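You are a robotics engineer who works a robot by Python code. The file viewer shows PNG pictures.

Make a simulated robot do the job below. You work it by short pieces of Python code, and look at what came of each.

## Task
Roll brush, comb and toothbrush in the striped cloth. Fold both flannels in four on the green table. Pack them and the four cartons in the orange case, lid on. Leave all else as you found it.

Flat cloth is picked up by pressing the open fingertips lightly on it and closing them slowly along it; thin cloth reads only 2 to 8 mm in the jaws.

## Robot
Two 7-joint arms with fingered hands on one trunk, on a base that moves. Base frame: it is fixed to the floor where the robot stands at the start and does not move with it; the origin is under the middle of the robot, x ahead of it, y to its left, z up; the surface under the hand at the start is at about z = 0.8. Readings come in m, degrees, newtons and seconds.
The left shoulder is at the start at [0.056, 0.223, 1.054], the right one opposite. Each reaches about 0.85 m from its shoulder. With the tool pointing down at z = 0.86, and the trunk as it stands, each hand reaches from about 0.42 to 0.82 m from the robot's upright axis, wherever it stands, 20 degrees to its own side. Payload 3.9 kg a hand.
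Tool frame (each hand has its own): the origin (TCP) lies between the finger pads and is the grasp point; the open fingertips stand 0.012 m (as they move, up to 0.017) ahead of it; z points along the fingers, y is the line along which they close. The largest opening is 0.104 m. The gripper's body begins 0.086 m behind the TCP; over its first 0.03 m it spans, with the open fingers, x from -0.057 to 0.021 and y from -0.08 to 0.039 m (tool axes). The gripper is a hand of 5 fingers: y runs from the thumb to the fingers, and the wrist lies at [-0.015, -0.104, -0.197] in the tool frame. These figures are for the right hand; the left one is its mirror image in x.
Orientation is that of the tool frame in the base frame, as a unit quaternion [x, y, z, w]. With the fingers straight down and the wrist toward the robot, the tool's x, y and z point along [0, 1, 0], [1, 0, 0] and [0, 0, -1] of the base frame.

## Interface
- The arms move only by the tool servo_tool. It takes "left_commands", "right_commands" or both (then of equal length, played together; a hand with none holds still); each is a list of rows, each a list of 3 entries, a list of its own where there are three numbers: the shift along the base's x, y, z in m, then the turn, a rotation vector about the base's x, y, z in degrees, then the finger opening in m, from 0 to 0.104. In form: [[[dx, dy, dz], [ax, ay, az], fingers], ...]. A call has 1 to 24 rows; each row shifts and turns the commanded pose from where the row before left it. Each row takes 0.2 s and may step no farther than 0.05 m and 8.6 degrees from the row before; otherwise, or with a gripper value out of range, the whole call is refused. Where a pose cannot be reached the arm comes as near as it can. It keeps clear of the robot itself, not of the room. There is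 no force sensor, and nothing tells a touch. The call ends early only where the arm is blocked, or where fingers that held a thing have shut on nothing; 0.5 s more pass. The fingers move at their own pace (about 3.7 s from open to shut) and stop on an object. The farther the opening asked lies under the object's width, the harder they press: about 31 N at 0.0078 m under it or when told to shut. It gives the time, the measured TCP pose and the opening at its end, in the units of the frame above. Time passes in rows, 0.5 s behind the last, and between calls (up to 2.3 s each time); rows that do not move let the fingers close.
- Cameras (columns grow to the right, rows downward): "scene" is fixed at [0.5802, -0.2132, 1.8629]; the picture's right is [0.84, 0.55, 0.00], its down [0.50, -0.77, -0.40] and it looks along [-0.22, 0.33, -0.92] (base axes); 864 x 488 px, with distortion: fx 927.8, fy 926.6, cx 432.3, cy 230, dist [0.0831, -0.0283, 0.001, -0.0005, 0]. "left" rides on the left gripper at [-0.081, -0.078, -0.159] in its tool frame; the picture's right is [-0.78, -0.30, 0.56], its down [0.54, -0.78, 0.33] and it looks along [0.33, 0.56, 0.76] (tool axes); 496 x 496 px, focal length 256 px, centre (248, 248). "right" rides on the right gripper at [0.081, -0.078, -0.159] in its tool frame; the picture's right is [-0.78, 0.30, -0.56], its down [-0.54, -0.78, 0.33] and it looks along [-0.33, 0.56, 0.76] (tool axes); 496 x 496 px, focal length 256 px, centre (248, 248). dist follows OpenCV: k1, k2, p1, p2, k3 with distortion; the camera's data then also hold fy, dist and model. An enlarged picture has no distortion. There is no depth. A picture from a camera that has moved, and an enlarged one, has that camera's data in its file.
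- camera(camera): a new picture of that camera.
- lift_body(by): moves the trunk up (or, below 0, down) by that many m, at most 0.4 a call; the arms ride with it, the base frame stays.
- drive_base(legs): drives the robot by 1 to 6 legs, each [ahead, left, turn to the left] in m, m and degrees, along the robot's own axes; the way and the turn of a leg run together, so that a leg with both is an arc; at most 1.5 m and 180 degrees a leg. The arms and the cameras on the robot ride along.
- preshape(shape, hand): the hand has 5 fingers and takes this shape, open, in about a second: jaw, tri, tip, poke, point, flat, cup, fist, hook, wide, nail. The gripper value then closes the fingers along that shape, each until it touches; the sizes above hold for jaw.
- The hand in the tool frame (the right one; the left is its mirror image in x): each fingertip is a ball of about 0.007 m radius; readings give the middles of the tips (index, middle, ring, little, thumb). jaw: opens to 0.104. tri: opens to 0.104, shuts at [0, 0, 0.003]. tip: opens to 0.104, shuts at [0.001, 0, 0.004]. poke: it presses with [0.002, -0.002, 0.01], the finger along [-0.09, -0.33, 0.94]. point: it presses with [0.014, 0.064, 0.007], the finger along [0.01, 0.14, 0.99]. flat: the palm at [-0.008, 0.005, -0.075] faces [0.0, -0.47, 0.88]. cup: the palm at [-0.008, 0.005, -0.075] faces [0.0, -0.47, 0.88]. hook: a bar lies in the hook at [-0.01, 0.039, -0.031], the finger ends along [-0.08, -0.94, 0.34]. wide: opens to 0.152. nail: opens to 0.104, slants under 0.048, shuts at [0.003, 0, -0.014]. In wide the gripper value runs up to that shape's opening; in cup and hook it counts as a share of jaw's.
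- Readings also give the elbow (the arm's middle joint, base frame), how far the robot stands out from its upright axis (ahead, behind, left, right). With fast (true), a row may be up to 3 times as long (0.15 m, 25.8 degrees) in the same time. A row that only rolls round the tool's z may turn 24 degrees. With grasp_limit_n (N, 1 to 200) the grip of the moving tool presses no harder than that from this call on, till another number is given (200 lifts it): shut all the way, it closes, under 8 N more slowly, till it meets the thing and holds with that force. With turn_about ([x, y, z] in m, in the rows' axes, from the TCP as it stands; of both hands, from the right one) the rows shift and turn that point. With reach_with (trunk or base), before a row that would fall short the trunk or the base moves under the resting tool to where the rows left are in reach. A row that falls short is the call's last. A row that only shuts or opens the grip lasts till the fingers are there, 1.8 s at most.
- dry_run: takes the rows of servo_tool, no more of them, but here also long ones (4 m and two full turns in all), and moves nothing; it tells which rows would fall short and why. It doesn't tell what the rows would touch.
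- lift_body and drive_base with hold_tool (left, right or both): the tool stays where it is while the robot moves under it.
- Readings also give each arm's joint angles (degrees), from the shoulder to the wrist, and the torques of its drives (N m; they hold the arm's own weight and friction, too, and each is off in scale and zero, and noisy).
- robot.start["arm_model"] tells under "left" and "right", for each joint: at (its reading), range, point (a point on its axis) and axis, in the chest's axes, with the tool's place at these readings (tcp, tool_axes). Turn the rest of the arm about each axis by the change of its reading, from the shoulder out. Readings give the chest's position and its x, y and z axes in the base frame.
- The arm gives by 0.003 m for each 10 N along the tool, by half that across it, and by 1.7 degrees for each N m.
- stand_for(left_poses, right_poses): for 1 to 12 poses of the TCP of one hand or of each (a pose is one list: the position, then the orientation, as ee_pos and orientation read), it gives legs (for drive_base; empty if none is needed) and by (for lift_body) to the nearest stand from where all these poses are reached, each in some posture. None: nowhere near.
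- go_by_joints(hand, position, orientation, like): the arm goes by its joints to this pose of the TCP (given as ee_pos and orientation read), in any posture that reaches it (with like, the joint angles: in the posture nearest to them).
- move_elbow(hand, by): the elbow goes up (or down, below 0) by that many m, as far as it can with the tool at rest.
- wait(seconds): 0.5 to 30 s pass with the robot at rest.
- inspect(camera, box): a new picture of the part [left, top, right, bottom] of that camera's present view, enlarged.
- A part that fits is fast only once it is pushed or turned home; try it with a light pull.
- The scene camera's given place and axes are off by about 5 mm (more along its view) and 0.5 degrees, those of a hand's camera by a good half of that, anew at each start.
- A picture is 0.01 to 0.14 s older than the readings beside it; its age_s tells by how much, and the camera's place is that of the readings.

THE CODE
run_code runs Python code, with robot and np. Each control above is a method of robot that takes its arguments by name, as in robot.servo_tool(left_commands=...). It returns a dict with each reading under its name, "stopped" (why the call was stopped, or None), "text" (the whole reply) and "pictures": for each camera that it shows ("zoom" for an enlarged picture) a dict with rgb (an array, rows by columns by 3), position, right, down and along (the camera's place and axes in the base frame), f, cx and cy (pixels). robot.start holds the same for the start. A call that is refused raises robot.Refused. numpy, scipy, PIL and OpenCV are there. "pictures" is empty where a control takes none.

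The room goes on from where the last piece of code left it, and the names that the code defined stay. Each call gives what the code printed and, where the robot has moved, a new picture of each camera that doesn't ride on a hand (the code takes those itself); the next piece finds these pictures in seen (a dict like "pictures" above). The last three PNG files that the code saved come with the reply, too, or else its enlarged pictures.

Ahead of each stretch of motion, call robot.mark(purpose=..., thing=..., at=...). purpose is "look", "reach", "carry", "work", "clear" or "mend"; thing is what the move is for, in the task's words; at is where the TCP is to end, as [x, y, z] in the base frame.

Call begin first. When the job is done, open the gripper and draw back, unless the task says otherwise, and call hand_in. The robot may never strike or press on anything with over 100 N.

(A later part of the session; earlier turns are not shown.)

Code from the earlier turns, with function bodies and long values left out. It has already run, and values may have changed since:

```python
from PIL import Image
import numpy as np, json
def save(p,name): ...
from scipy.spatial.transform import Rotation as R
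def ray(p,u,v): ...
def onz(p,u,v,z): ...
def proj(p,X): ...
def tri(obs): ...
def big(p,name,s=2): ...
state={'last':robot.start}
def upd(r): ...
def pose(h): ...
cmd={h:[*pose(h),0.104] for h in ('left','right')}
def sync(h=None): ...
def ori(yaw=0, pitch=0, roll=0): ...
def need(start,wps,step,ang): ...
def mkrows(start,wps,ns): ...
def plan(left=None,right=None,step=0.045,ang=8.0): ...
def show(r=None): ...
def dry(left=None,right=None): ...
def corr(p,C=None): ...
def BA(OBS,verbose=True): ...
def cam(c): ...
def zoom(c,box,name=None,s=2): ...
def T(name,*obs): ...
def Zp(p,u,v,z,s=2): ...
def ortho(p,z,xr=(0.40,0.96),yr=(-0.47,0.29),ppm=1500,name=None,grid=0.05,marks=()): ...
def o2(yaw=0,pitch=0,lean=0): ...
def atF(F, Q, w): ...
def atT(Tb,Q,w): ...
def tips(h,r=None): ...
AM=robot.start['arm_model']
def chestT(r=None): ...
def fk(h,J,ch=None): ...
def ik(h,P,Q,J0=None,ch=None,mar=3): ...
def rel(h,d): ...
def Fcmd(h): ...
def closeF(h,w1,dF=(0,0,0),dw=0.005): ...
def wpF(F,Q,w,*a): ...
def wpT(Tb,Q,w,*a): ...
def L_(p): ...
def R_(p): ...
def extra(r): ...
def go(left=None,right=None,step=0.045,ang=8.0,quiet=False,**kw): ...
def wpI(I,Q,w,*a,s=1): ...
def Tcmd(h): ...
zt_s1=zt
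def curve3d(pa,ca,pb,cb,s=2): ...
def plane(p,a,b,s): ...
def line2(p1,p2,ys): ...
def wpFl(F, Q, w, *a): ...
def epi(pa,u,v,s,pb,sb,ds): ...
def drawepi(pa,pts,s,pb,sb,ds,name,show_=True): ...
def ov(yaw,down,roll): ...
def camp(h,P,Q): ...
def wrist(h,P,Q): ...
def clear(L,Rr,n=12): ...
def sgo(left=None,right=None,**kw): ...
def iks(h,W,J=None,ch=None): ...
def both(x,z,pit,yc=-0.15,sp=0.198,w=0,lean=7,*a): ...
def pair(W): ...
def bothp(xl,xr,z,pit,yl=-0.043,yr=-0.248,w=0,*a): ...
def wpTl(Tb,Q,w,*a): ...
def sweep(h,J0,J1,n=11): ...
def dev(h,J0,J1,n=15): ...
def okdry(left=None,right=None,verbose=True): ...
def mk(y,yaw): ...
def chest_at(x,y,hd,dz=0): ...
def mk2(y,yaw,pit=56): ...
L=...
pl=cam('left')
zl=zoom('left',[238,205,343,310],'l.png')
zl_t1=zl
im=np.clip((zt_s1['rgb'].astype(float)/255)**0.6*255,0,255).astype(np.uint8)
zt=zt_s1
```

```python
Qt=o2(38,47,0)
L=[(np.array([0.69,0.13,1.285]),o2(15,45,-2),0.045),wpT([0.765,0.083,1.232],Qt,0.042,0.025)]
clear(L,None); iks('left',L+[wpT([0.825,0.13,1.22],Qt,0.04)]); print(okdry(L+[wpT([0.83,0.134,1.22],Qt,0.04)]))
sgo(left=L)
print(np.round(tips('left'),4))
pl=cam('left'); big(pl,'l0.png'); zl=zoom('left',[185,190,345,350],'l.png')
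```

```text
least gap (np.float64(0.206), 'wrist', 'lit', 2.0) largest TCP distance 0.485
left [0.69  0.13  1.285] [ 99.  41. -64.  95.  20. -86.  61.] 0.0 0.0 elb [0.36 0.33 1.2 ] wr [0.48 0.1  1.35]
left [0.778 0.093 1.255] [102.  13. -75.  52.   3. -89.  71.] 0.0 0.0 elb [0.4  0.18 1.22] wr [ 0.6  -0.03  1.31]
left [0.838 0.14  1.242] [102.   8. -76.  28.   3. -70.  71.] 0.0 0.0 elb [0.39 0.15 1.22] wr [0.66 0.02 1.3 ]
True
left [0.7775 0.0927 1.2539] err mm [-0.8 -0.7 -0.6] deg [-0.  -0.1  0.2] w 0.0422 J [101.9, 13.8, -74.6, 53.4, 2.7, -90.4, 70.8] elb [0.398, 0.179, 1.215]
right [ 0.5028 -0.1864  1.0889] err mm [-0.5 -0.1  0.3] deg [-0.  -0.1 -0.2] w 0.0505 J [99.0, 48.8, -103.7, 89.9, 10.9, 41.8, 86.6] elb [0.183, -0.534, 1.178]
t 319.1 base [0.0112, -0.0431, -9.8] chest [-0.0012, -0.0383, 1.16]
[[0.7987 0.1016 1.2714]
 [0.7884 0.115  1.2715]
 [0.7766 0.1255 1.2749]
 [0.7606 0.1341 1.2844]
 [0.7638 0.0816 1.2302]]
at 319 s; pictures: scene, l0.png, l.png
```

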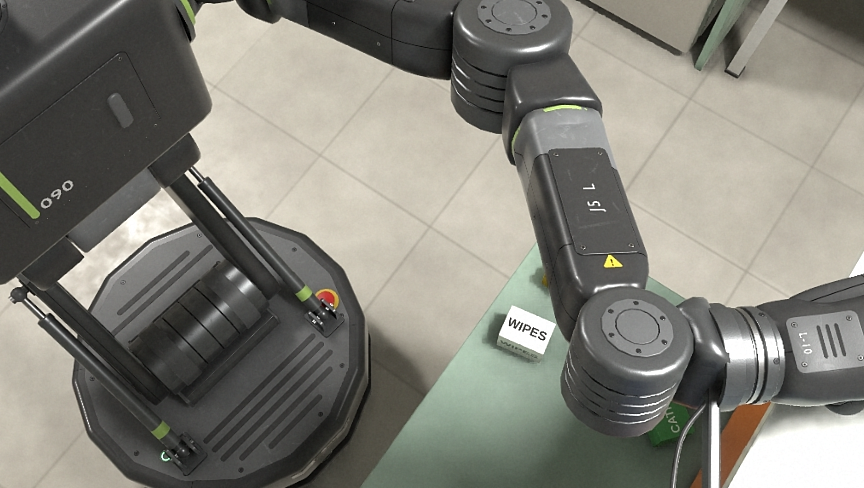

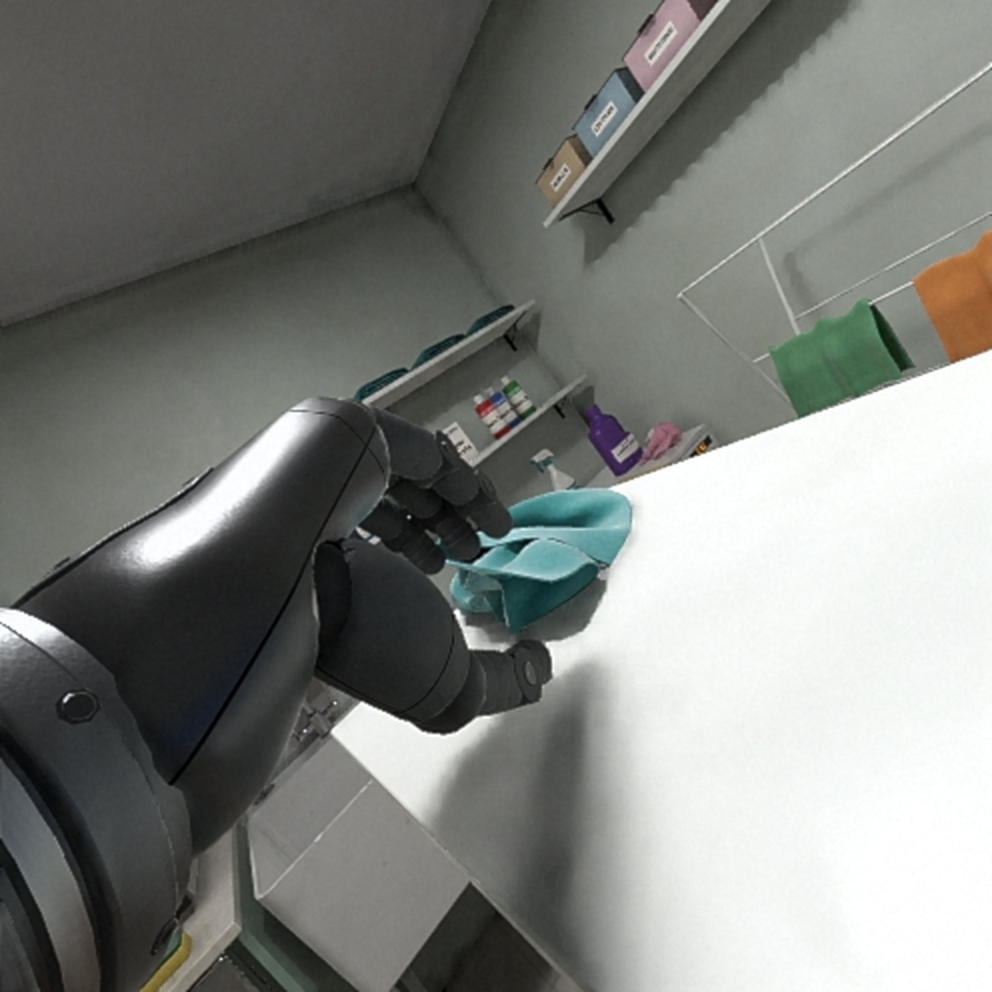

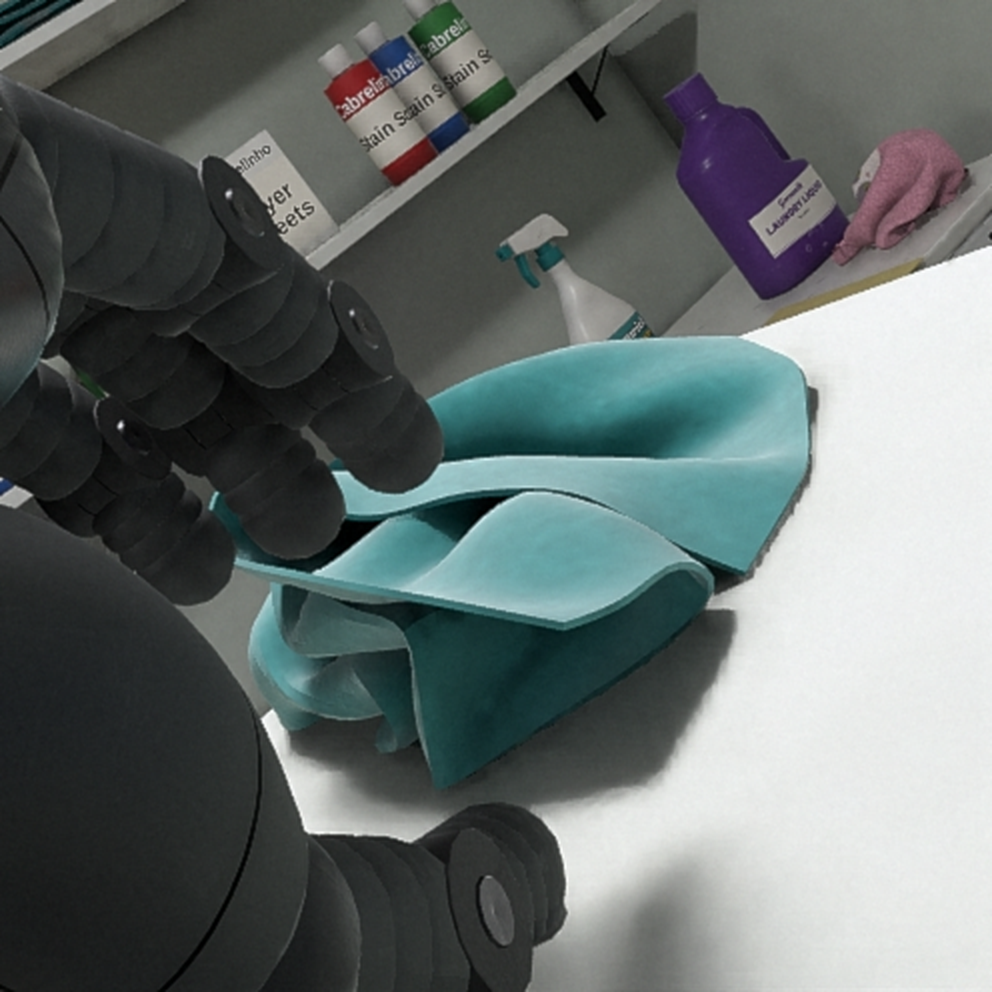

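```python
show()
```

```text
left [0.7775 0.0927 1.2539] err mm [-0.8 -0.7 -0.6] deg [-0.  -0.1  0.2] w 0.0422 J [101.9, 13.8, -74.6, 53.4, 2.7, -90.4, 70.8] elb [0.398, 0.179, 1.215]
right [ 0.5028 -0.1864  1.0889] err mm [-0.5 -0.1  0.3] deg [-0.  -0.1 -0.2] w 0.0505 J [99.0, 48.8, -103.7, 89.9, 10.9, 41.8, 86.6] elb [0.183, -0.534, 1.178]
t 319.1 base [0.0112, -0.0431, -9.8] chest [-0.0012, -0.0383, 1.16]
at 319 s; pictures: none, as the robot has not moved
```

```python
big(zl,'a.png',2) if zl['rgb'].shape[0]<600 else big(zl,'a.png',1)
print(zl['rgb'].shape)
pl=cam('left'); big(pl,'b.png',2)
ps=cam('scene'); big(ps,'c.png',2)
K1=T('K1',(zl,567,626,2),(zl_t1,934,213,2))
print(tips('left'))
```

```text
(496, 496, 3)
K1 [0.8081 0.111  1.2356] [[-0.5, -1.3], [0.9, 1.0]]
[[0.7987 0.1016 1.2714]
 [0.7884 0.115  1.2715]
 [0.7766 0.1255 1.2749]
 [0.7606 0.1341 1.2844]
 [0.7638 0.0816 1.2302]]
at 319 s; pictures: a.png, b.png, c.png
```

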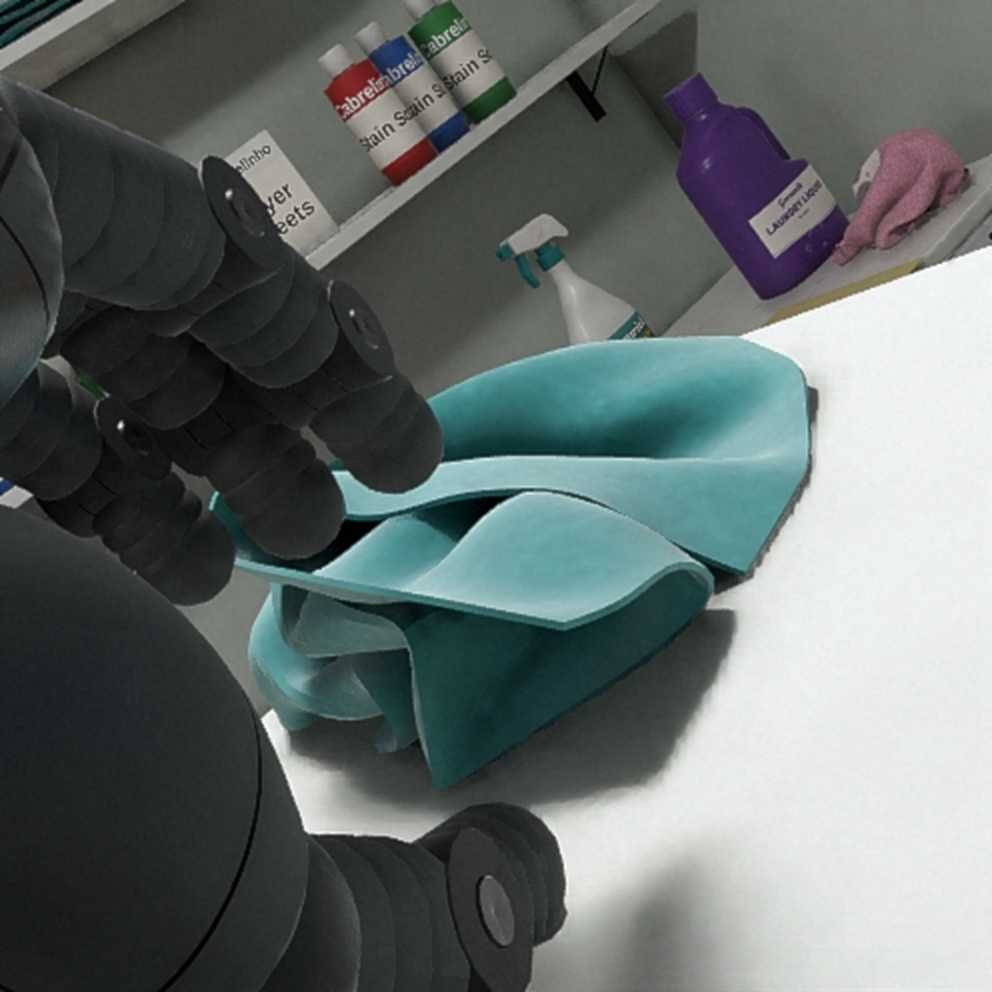

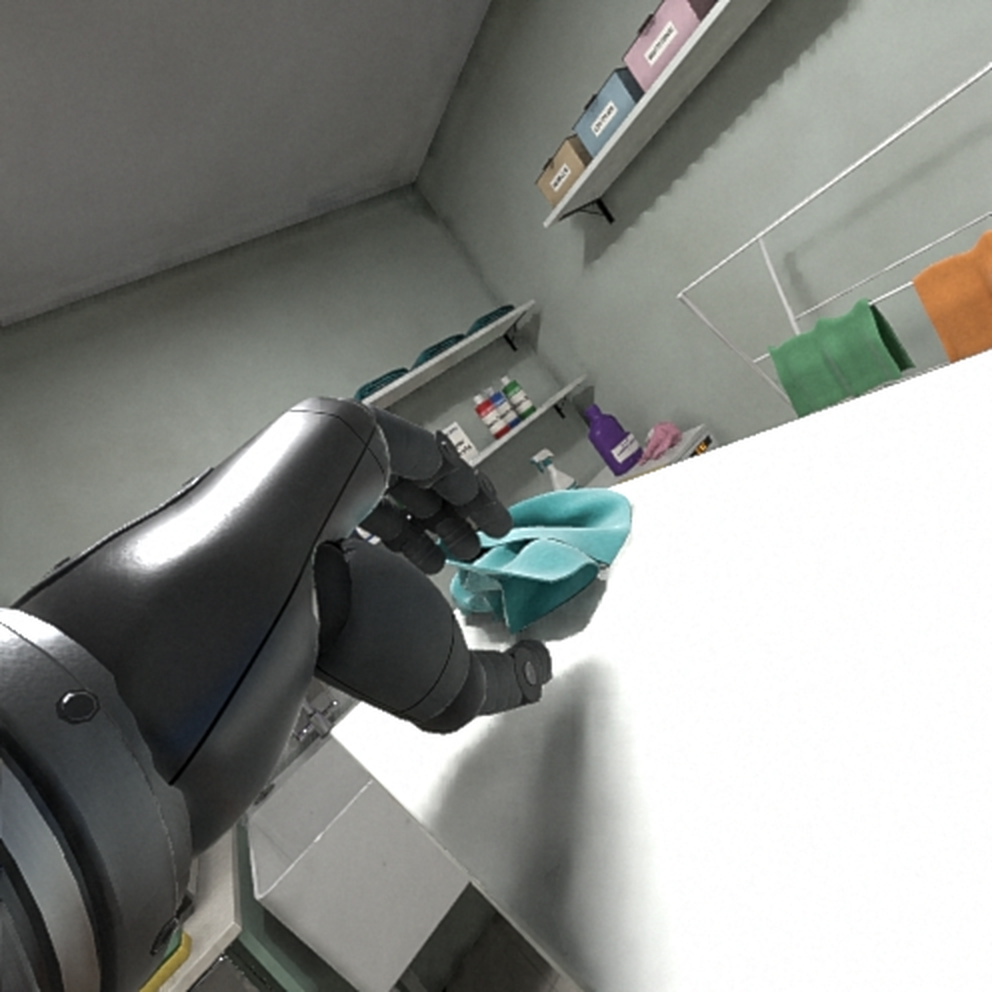

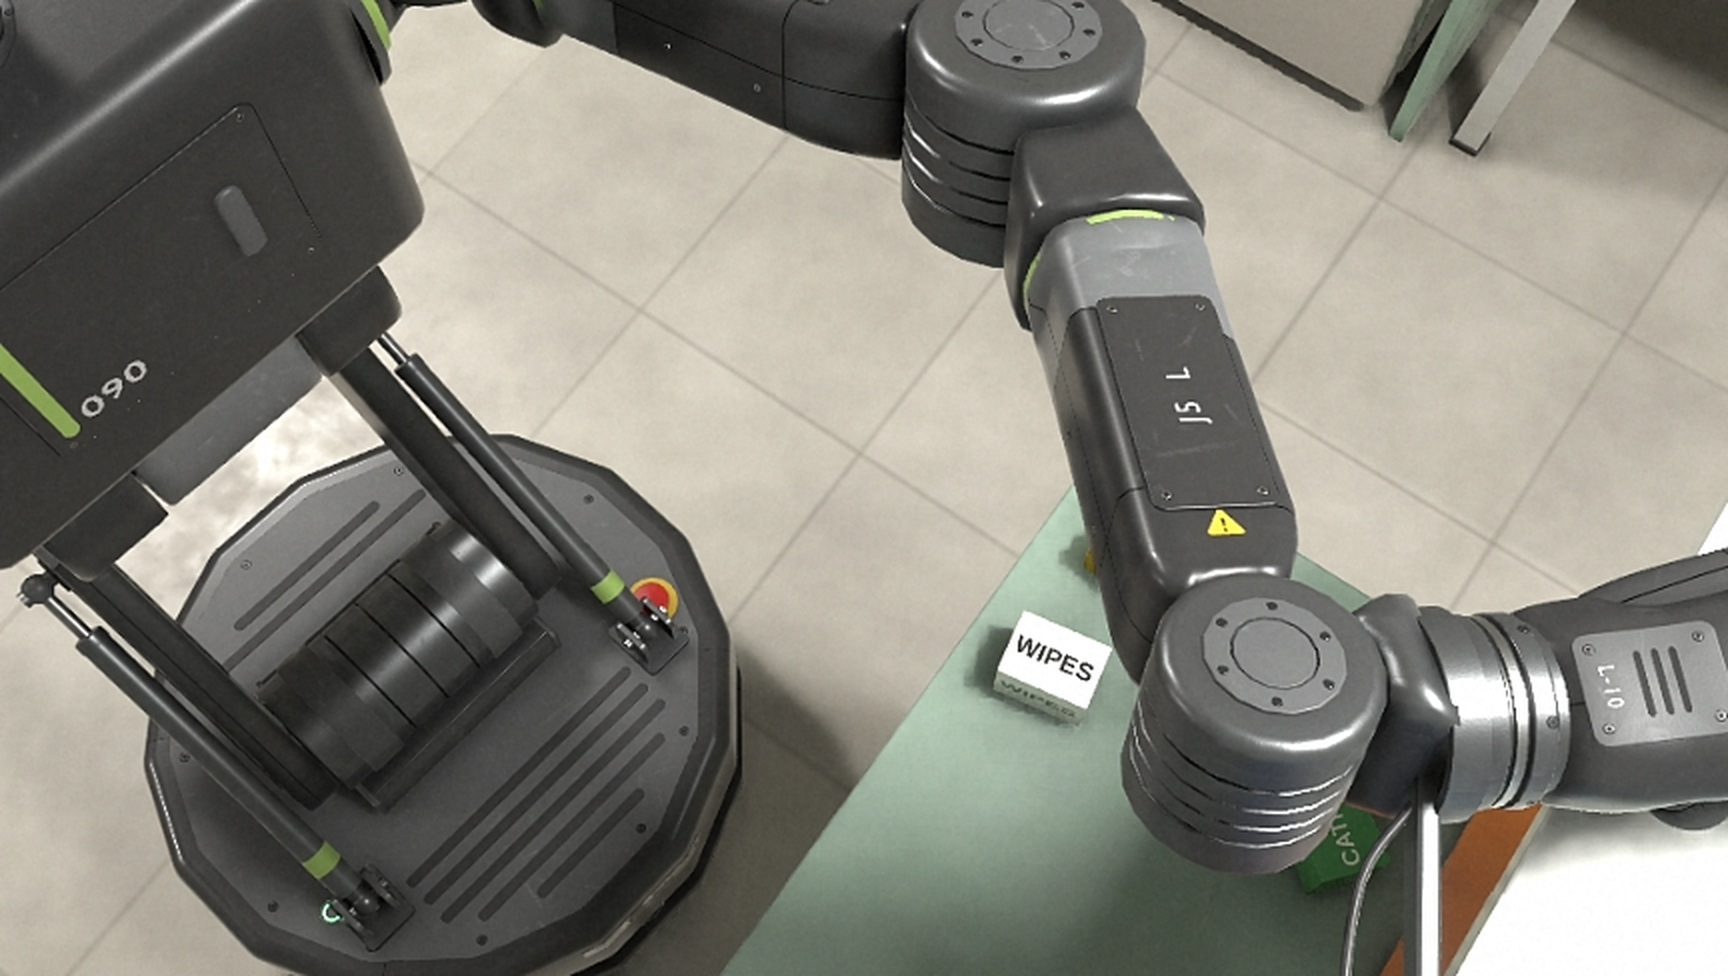

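```python
for u,v in [(440,785),(560,702),(660,640),(712,595),(748,572)]: print((u,v),Zp(zl,u,v,1.213))
Qt=o2(38,47,0)
for Tb in [(0.822,0.126,1.2205),(0.825,0.13,1.22)]:
    print(proj(corr(zl),np.array([Tb]))*2)
big(zl_t1,'a.png',2)
print(cmd['left'])
```

```text
(440, 785) [0.8007 0.1638 1.213 ]
(560, 702) [0.8205 0.1481 1.213 ]
(660, 640) [0.8345 0.1335 1.213 ]
(712, 595) [0.8454 0.1292 1.213 ]
(748, 572) [0.8505 0.1242 1.213 ]
[[618.5204 650.2332]]
[[615.8179 642.5832]]
[array([0.7783, 0.0934, 1.2545]), Rotation.from_matrix(array([[-0.6157,  0.5374,  0.5763],
                            [ 0.788 ,  0.4199,  0.4503],
                            [ 0.    ,  0.7314, -0.682 ]])), 0.042]
at 319 s; pictures: a.png
```

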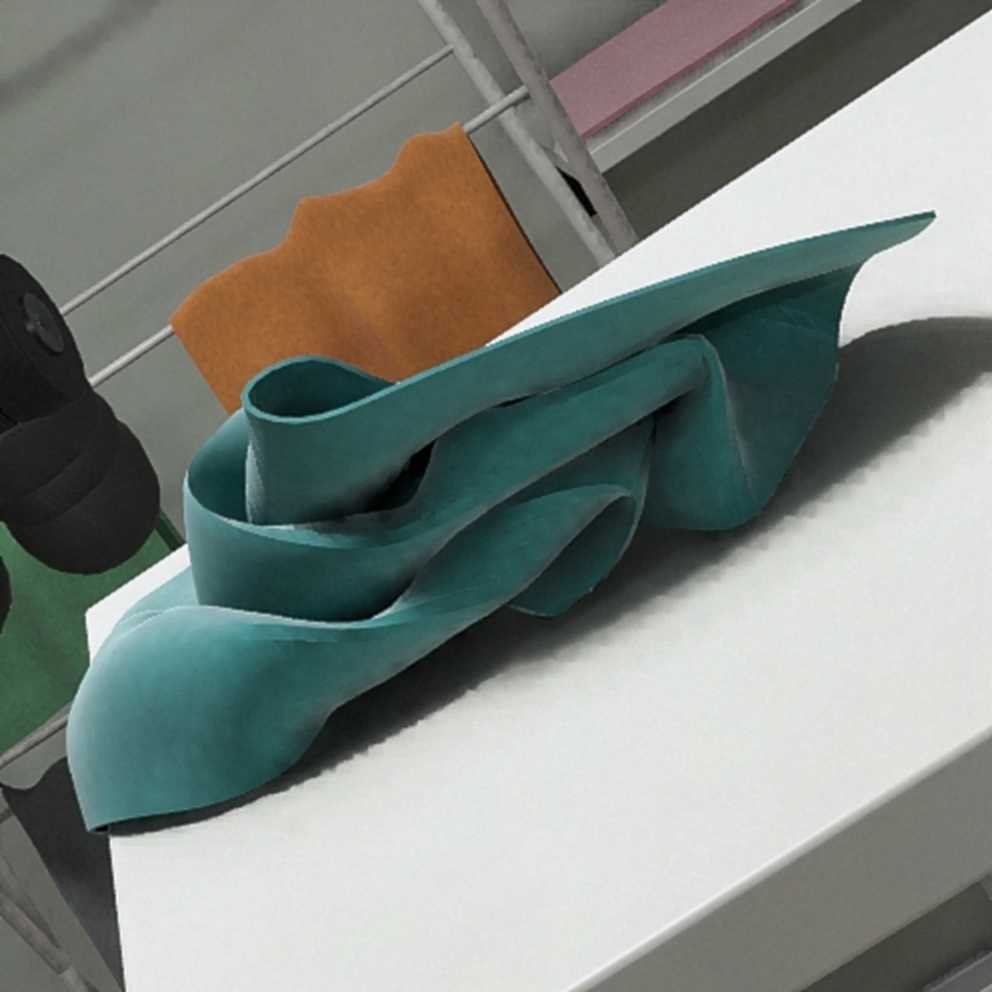

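```python
am=robot.start['arm_model']
for h in ('left','right'):
    print(h,[j['range'] for j in am[h]['joints']] if 'joints' in am[h] else am[h].keys())
for yaw in (38,46,54,62):
    Q=o2(yaw,47,0)
    print(yaw,okdry(left=[wpT((0.821,0.1255,1.2205),Q,0.042),wpT((0.8225,0.127,1.226),Q,0.0)]))
```

```text
left dict_keys(['at', 'range', 'point', 'axis', 'slides', 'tcp', 'tool_axes'])
right dict_keys(['at', 'range', 'point', 'axis', 'slides', 'tcp', 'tool_axes'])
38 True
left hand would fall short: row 1 (row 1: joint 4 at its end (1 is at the shoulder); short by 0.01 m and 1.0 degrees; another posture of the arm reaches the last pose; with reach_with the robot looks for a place from which the rows are in reach)
46 False
left hand would fall short: row 1, 2 (row 1: the arm is stretched; short by 0.027 m and 6.0 degrees; no clear posture reaches the last pose from here; it does with the base 0.1 m ahead and 0.0 to the left; it does with the tool turned by [-12.0, -17.0, -22.0] degrees about the base axes; with reach_with the robot looks for a place from which the rows are in reach)
54 False
left hand would fall short: row 1, 2 (row 1: the arm is stretched; short by 0.038 m and 13.0 degrees; no clear posture reaches the last pose from here; it does with the base 0.2 m ahead and 0.0 to the left; with reach_with the robot looks for a place from which the rows are in reach)
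62 False
at 319 s; pictures: scene
```

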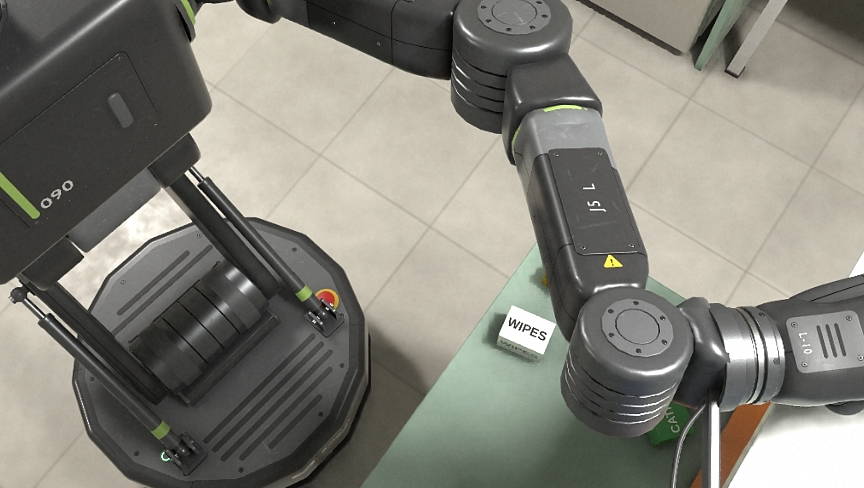

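```python
robot.mark(purpose='reach',thing='teal flannel',at=[0.826,0.13,1.233])
Q=o2(39,47,0)
W=[wpT((0.795,0.105,1.2215),Q,0.042,0.03),wpT((0.821,0.1255,1.2205),Q,0.042,0.015)]
sgo(left=W,grasp_limit_n=15)
zl2=zoom('left',[180,200,380,400],'a.png')
print(tips('left'))
```

```text
left [0.8335 0.135  1.2424] err mm [-0.6 -1.1 -0.6] deg [ 0.2  0.  -0. ] w 0.0422 J [102.5, 8.3, -74.1, 30.1, 1.4, -73.3, 70.5] elb [0.396, 0.148, 1.218]
right [ 0.503  -0.1867  1.0888] err mm [-0.3 -0.4  0.2] deg [-0.  -0.1 -0.2] w 0.0505 J [99.0, 48.8, -103.7, 89.9, 10.9, 41.8, 86.6] elb [0.183, -0.534, 1.178]
t 321.2 base [0.0113, -0.0431, -9.8] chest [-0.0009, -0.0386, 1.16]
[[0.8546 0.1441 1.2599]
 [0.8441 0.1574 1.26  ]
 [0.8322 0.1677 1.2635]
 [0.8161 0.1761 1.2731]
 [0.8199 0.1238 1.2187]]
at 321 s; pictures: scene, a.png
```

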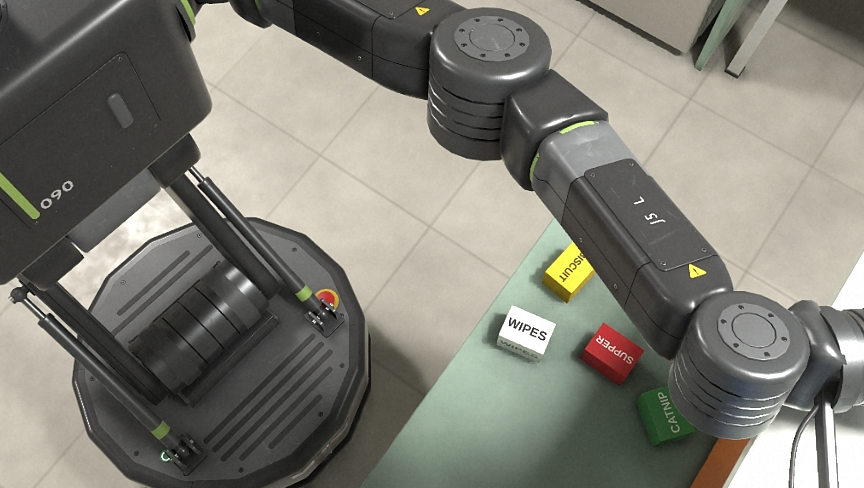

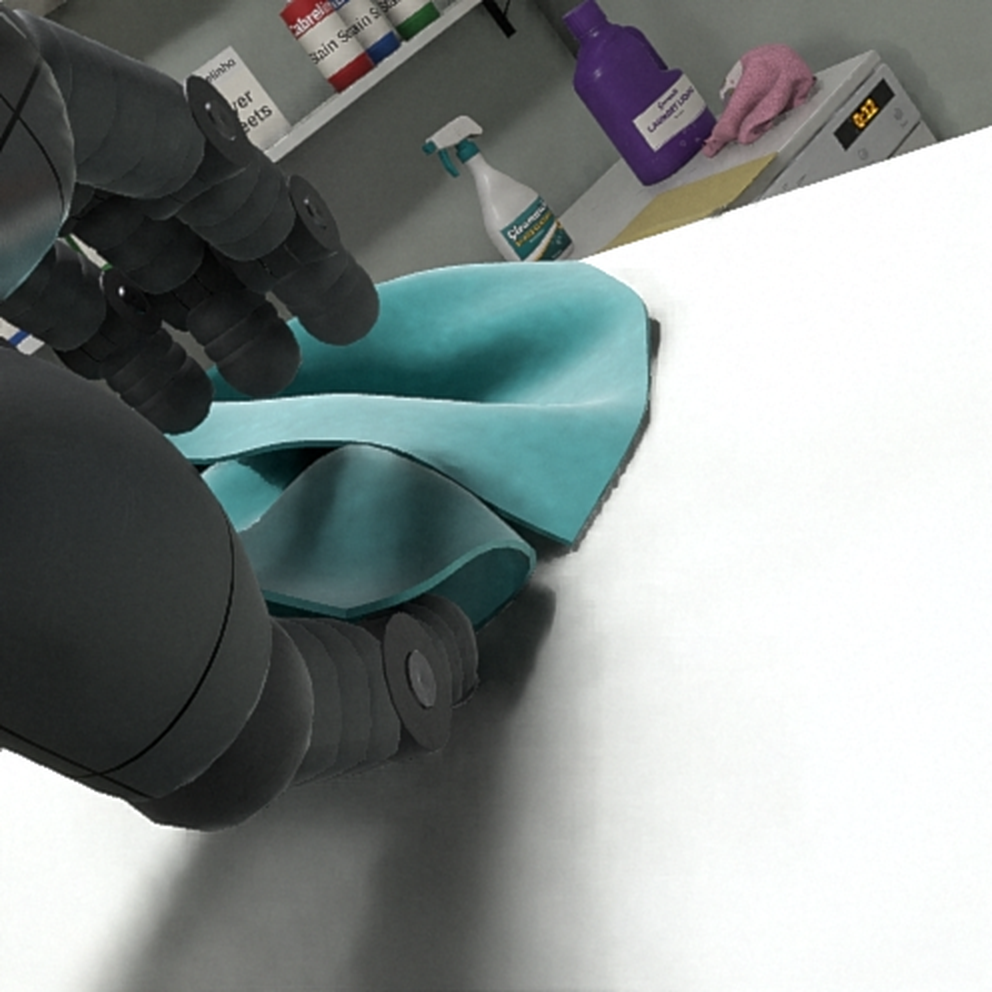

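```python
W=[wpT((0.8225,0.127,1.2265),Q,0.0,0.045,8)]
go(left=W,grasp_limit_n=15)
zl3=zoom('left',[180,200,380,400],'a.png')
print(tips('left'))
```

```text
left [0.8237 0.1284 1.2325] err mm [-0.8 -0.2 -1.2] deg [ 0.2  0.  -0. ] w 0.0 J [100.8, 10.8, -74.1, 37.6, 0.8, -77.9, 71.5] elb [0.398, 0.162, 1.209]
right [ 0.503  -0.1865  1.0888] err mm [-0.3 -0.2  0.2] deg [-0.  -0.1 -0.2] w 0.0505 J [99.0, 48.8, -103.7, 89.9, 10.9, 41.8, 86.6] elb [0.183, -0.534, 1.178]
t 323.3 base [0.0113, -0.0431, -9.8] chest [-0.001, -0.0385, 1.16]
[[0.8321 0.1261 1.2322]
 [0.8207 0.1399 1.2303]
 [0.8067 0.151  1.2319]
 [0.7909 0.1578 1.2415]
 [0.8194 0.1266 1.2217]]
at 324 s; pictures: scene, a.png
```

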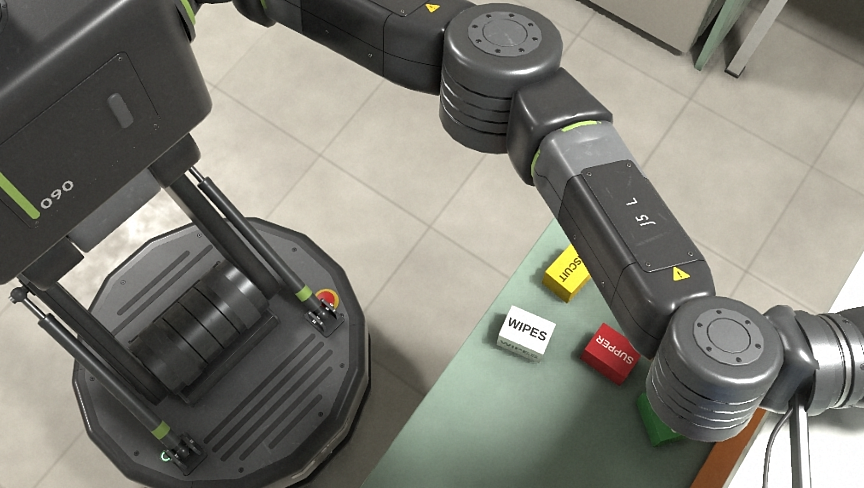

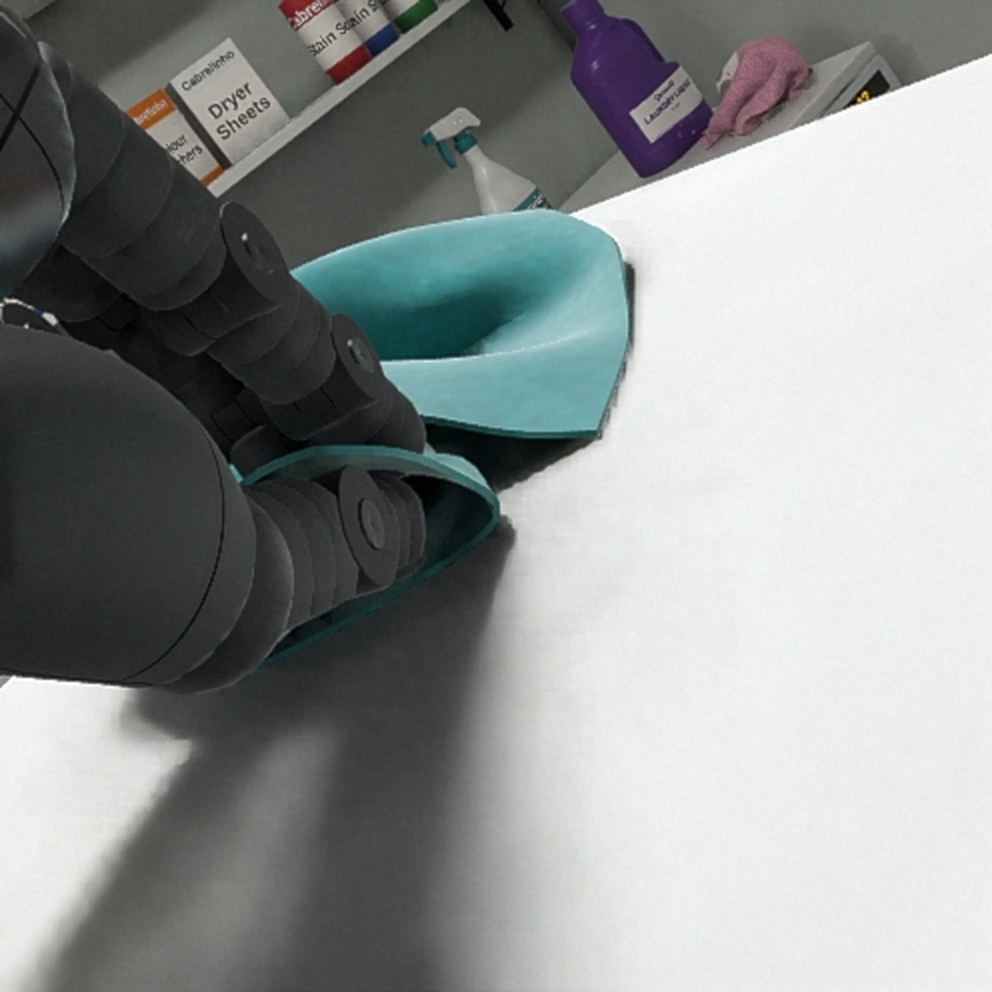

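```python
cmd['left'][2]=0.0
b=np.array(state['last']['robot x, y, heading'])
def pre(P,Q,dh=9.8):
    Rz=R.from_euler('z',-dh,degrees=True); c=np.array([b[0],b[1],0]); return c+Rz.apply(np.array(P)-c),Rz*Q
Ph,Qh=pre((0.57,0.03,1.235),ov(0,45,64))
WL=[((0.80,0.12,1.31),o2(34,47,0),0),((0.72,0.09,1.43),o2(20,47,8),0),((0.61,0.04,1.50),o2(5,45,20),0),((0.555,-0.02,1.45),ov(-8,45,40),0),(Ph,Qh,0)]
print(AM['left']['range'],AM['right']['range'])
iks('left',WL); print(okdry(left=WL))
ch0=chest_at(b[0],b[1],0)
iks('right',[((0.50,-0.10,1.04),ov(55,10,70)),((0.57,0.0,1.0),ov(55,5,82)),((0.57,0.0,1.0),ov(35,5,82)),((0.57,0.0,1.0),ov(15,5,82))],ch=ch0)
print(clear(WL,None))
```

```text
[[-66.0, 170.0], [-23.0, 147.0], [-147.0, 147.0], [2.0, 144.0], [-164.0, 164.0], [-115.0, 115.0], [-172.0, 172.0]] [[-66.0, 170.0], [-23.0, 147.0], [-147.0, 147.0], [2.0, 144.0], [-164.0, 164.0], [-115.0, 115.0], [-172.0, 172.0]]
left [0.8  0.12 1.31] [107.  14. -71.  44.   5. -79.  63.] 0.0 0.0 elb [0.39 0.18 1.24] wr [0.61 0.01 1.37]
left [0.72 0.09 1.43] [118.  15. -67.  54.  14. -87.  46.] 0.0 0.0 elb [0.37 0.19 1.3 ] wr [0.52 0.   1.49]
left [0.61 0.04 1.5 ] [ 128.   12.  -65.   62.   22. -100.   34.] 0.0 0.0 elb [0.34 0.18 1.35] wr [ 0.41 -0.03  1.56]
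left [ 0.555 -0.02   1.45 ] [115.  25. -42.  84.  58. -86.   2.] 0.0 0.0 elb [0.37 0.25 1.29] wr [0.38 0.08 1.54]
left [ 0.574 -0.066  1.235] [ 90.  33. -49. 104.  62. -71. -14.] 0.0 0.0 elb [0.38 0.29 1.16] wr [0.43 0.06 1.35]
True
right [ 0.5  -0.1   1.04] [ 43.  46. -62. 129. -29. -51. 147.] 0.0 0.0 elb [ 0.19 -0.49  0.98] wr [ 0.31 -0.21  1.03]
right [0.57 0.   1.  ] [ 44.  23. -63. 106. -32. -50. 154.] 0.0 0.0 elb [ 0.25 -0.37  0.93] wr [ 0.37 -0.11  0.99]
right [0.57 0.   1.  ] [ 41.  10. -64. 103. -45. -73. 151.] 0.0 0.0 elb [ 0.24 -0.3   0.91] wr [ 0.35 -0.03  0.99]
right [0.57 0.   1.  ] [ 41.  -4. -64.  90. -57. -92. 152.] 0.0 0.0 elb [ 0.25 -0.23  0.91] wr [0.35 0.05 0.99]
least gap (np.float64(0.16), 'idx', 'idx', 5.0) largest TCP distance 0.490
None
at 324 s; pictures: scene
```

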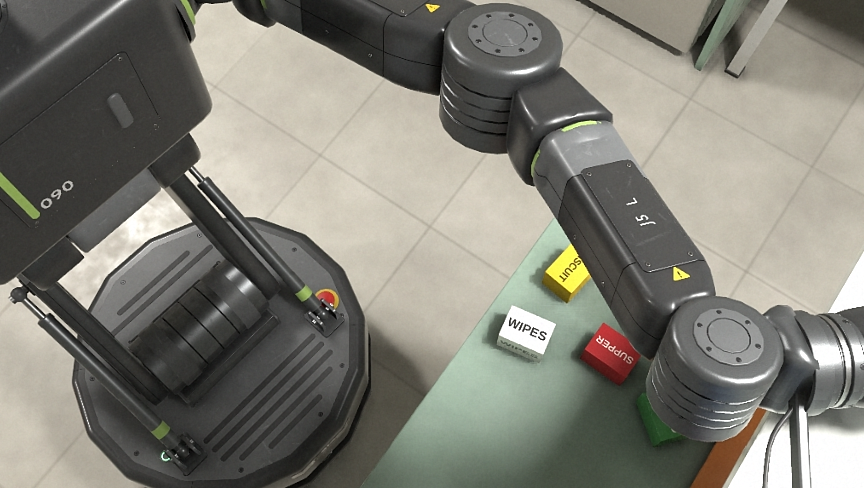

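```python
robot.mark(purpose='carry',thing='teal flannel',at=[float(v) for v in Ph])
WL[0]=WL[0]+(0.025,)
go(left=WL[:4],step=0.04)
pl=cam('left'); big(pl,'a.png',2)
pr=cam('right'); big(pr,'b.png',2)
```

```text
left [ 0.5541 -0.02    1.4491] err mm [-0.9 -0.  -0.9] deg [-0.1 -0.2  0.3] w 0.0 J [116.1, 26.8, -46.0, 85.3, 60.2, -83.8, 4.3] elb [0.362, 0.262, 1.294]
right [ 0.503  -0.1862  1.0888] err mm [-0.3  0.1  0.2] deg [-0.  -0.1 -0.2] w 0.0505 J [98.3, 48.5, -103.7, 89.4, 11.0, 42.0, 86.0] elb [0.184, -0.533, 1.18]
t 328.3 base [0.0112, -0.0431, -9.8] chest [-0.0027, -0.0379, 1.1638]
at 330 s; pictures: scene, a.png, b.png
```

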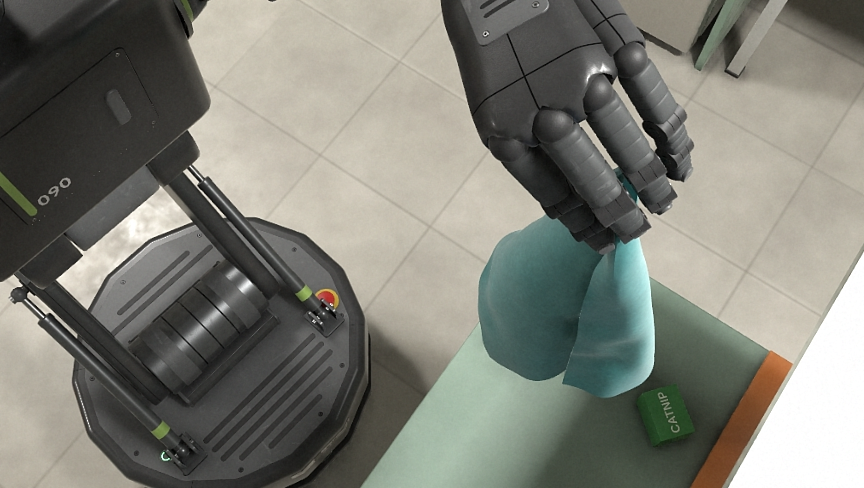

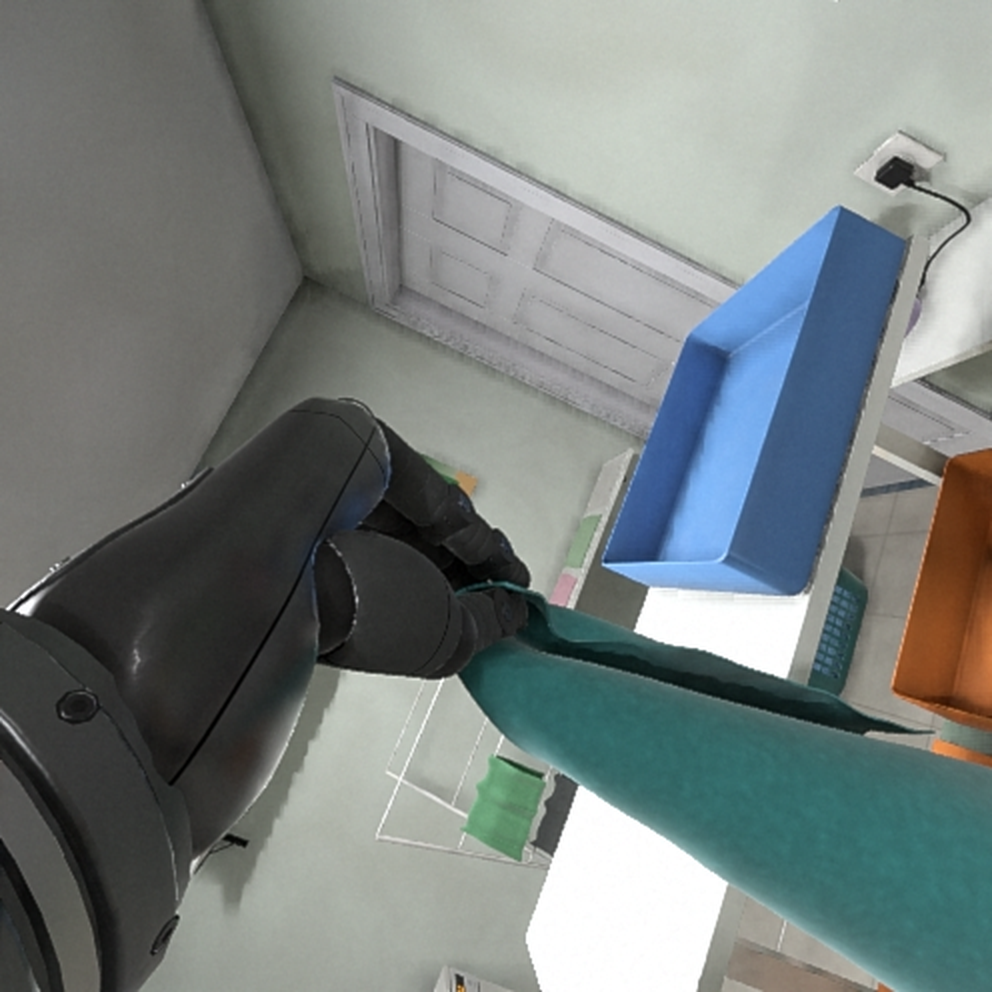

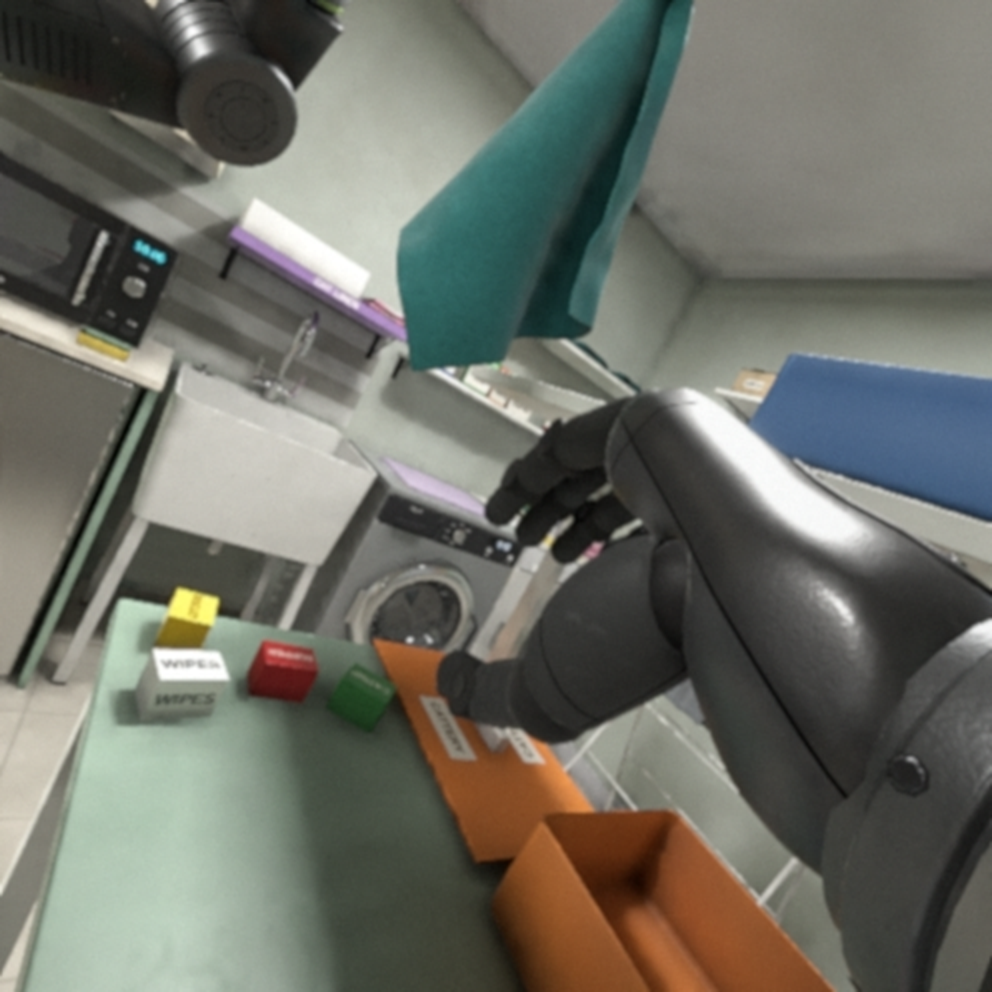

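```python
zs=zoom('scene',[430,160,730,420],'a.png'); print(zs['rgb'].shape)
zr=zoom('right',[170,0,370,200],'b.png')
zl=zoom('left',[220,220,496,496],'c.png')
```

```text
(486, 864, 3)
at 332 s; pictures: a.png, b.png, c.png
```

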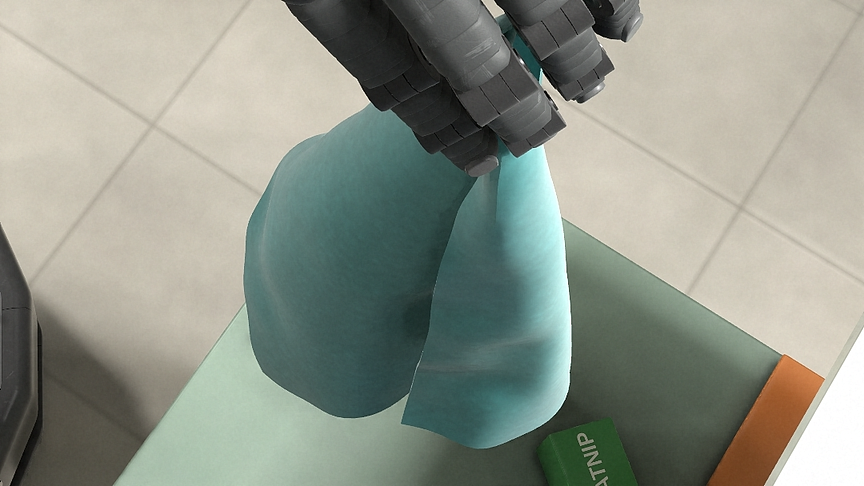

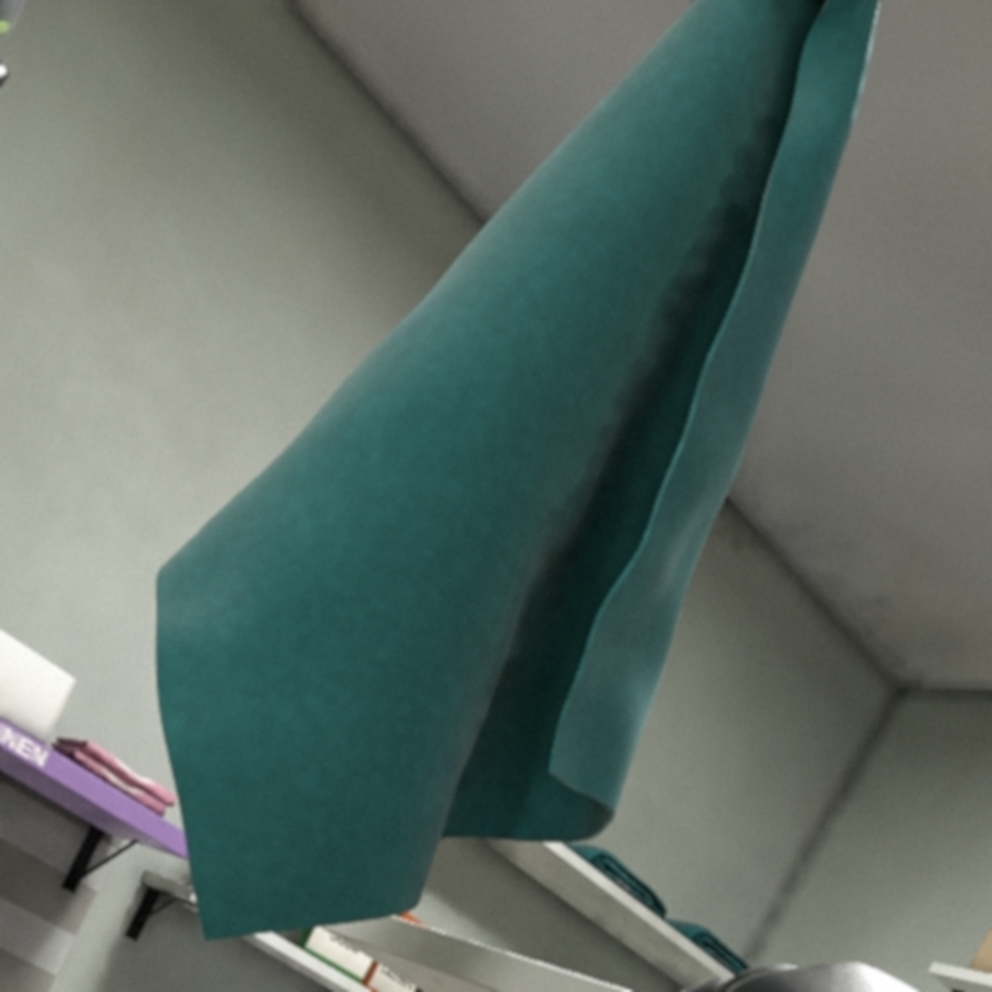

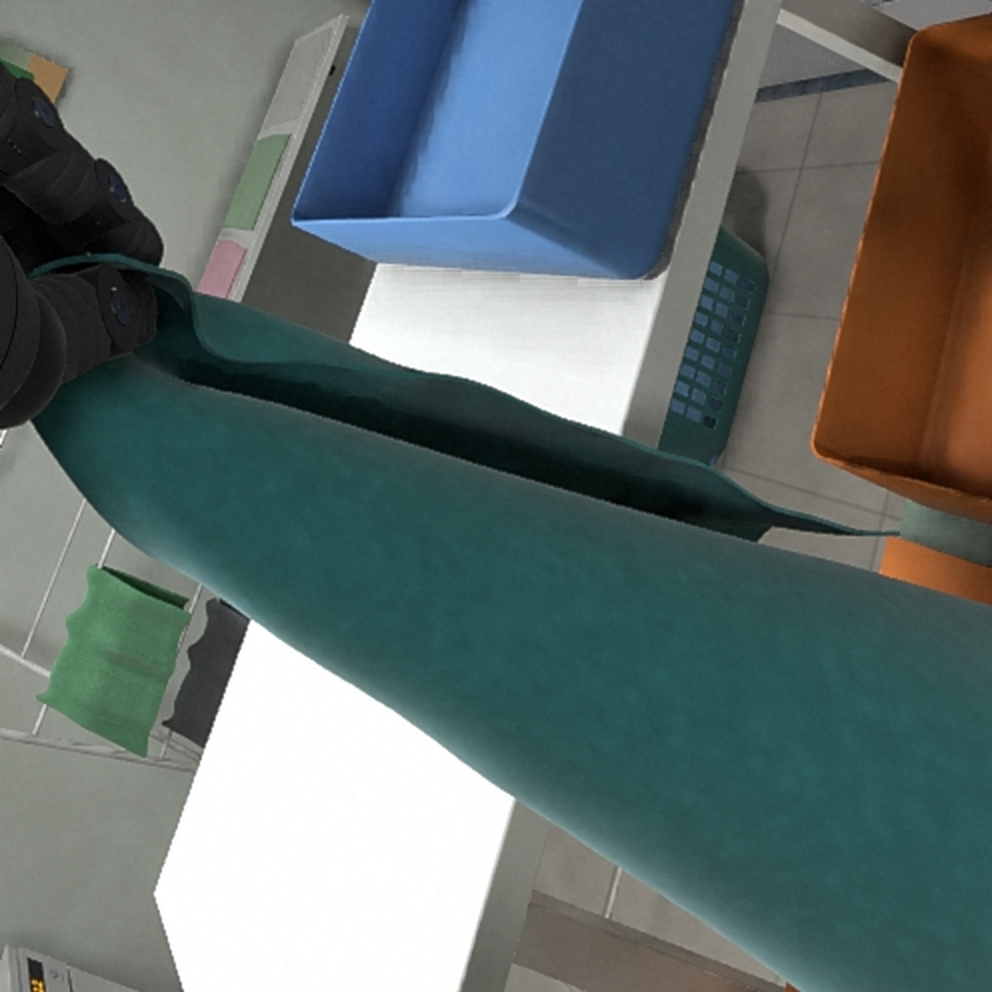

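```python
K2=T('K2',(zs,402,424,1),(zr,550,772,2),(zl,900,534,2))
print(K2-pose('left')[0],np.linalg.norm(K2-pose('left')[0]))
print('bottom edge'); 
try:
    print(curve3d(zs,[(420,430),(440,438),(460,446),(485,449)],zr,[(550,772),(575,786),(600,800),(613,815)]))
except Exception as e: print(e)
```

```text
K2 [ 0.5752 -0.0389  1.2299] [[-2.0, 2.0], [0.0, -0.3], [-1.3, 1.5]]
[ 0.0211 -0.0189 -0.2192] 0.2210306747192553
bottom edge
(np.float64(420.0), np.float64(430.0)) [ 0.5177 -0.0385  1.2373] 242.96
(np.float64(440.0), np.float64(438.0)) [ 0.5204 -0.037   1.2374] 234.78
(np.float64(460.0), np.float64(446.0)) [ 0.5231 -0.0355  1.2374] 226.72
(np.float64(485.0), np.float64(449.0)) [ 0.5262 -0.0329  1.2379] 219.57
[[ 0.5177 -0.0385  1.2373]
 [ 0.5204 -0.037   1.2374]
 [ 0.5231 -0.0355  1.2374]
 [ 0.5262 -0.0329  1.2379]]
at 332 s; pictures: none, as the robot has not moved
```

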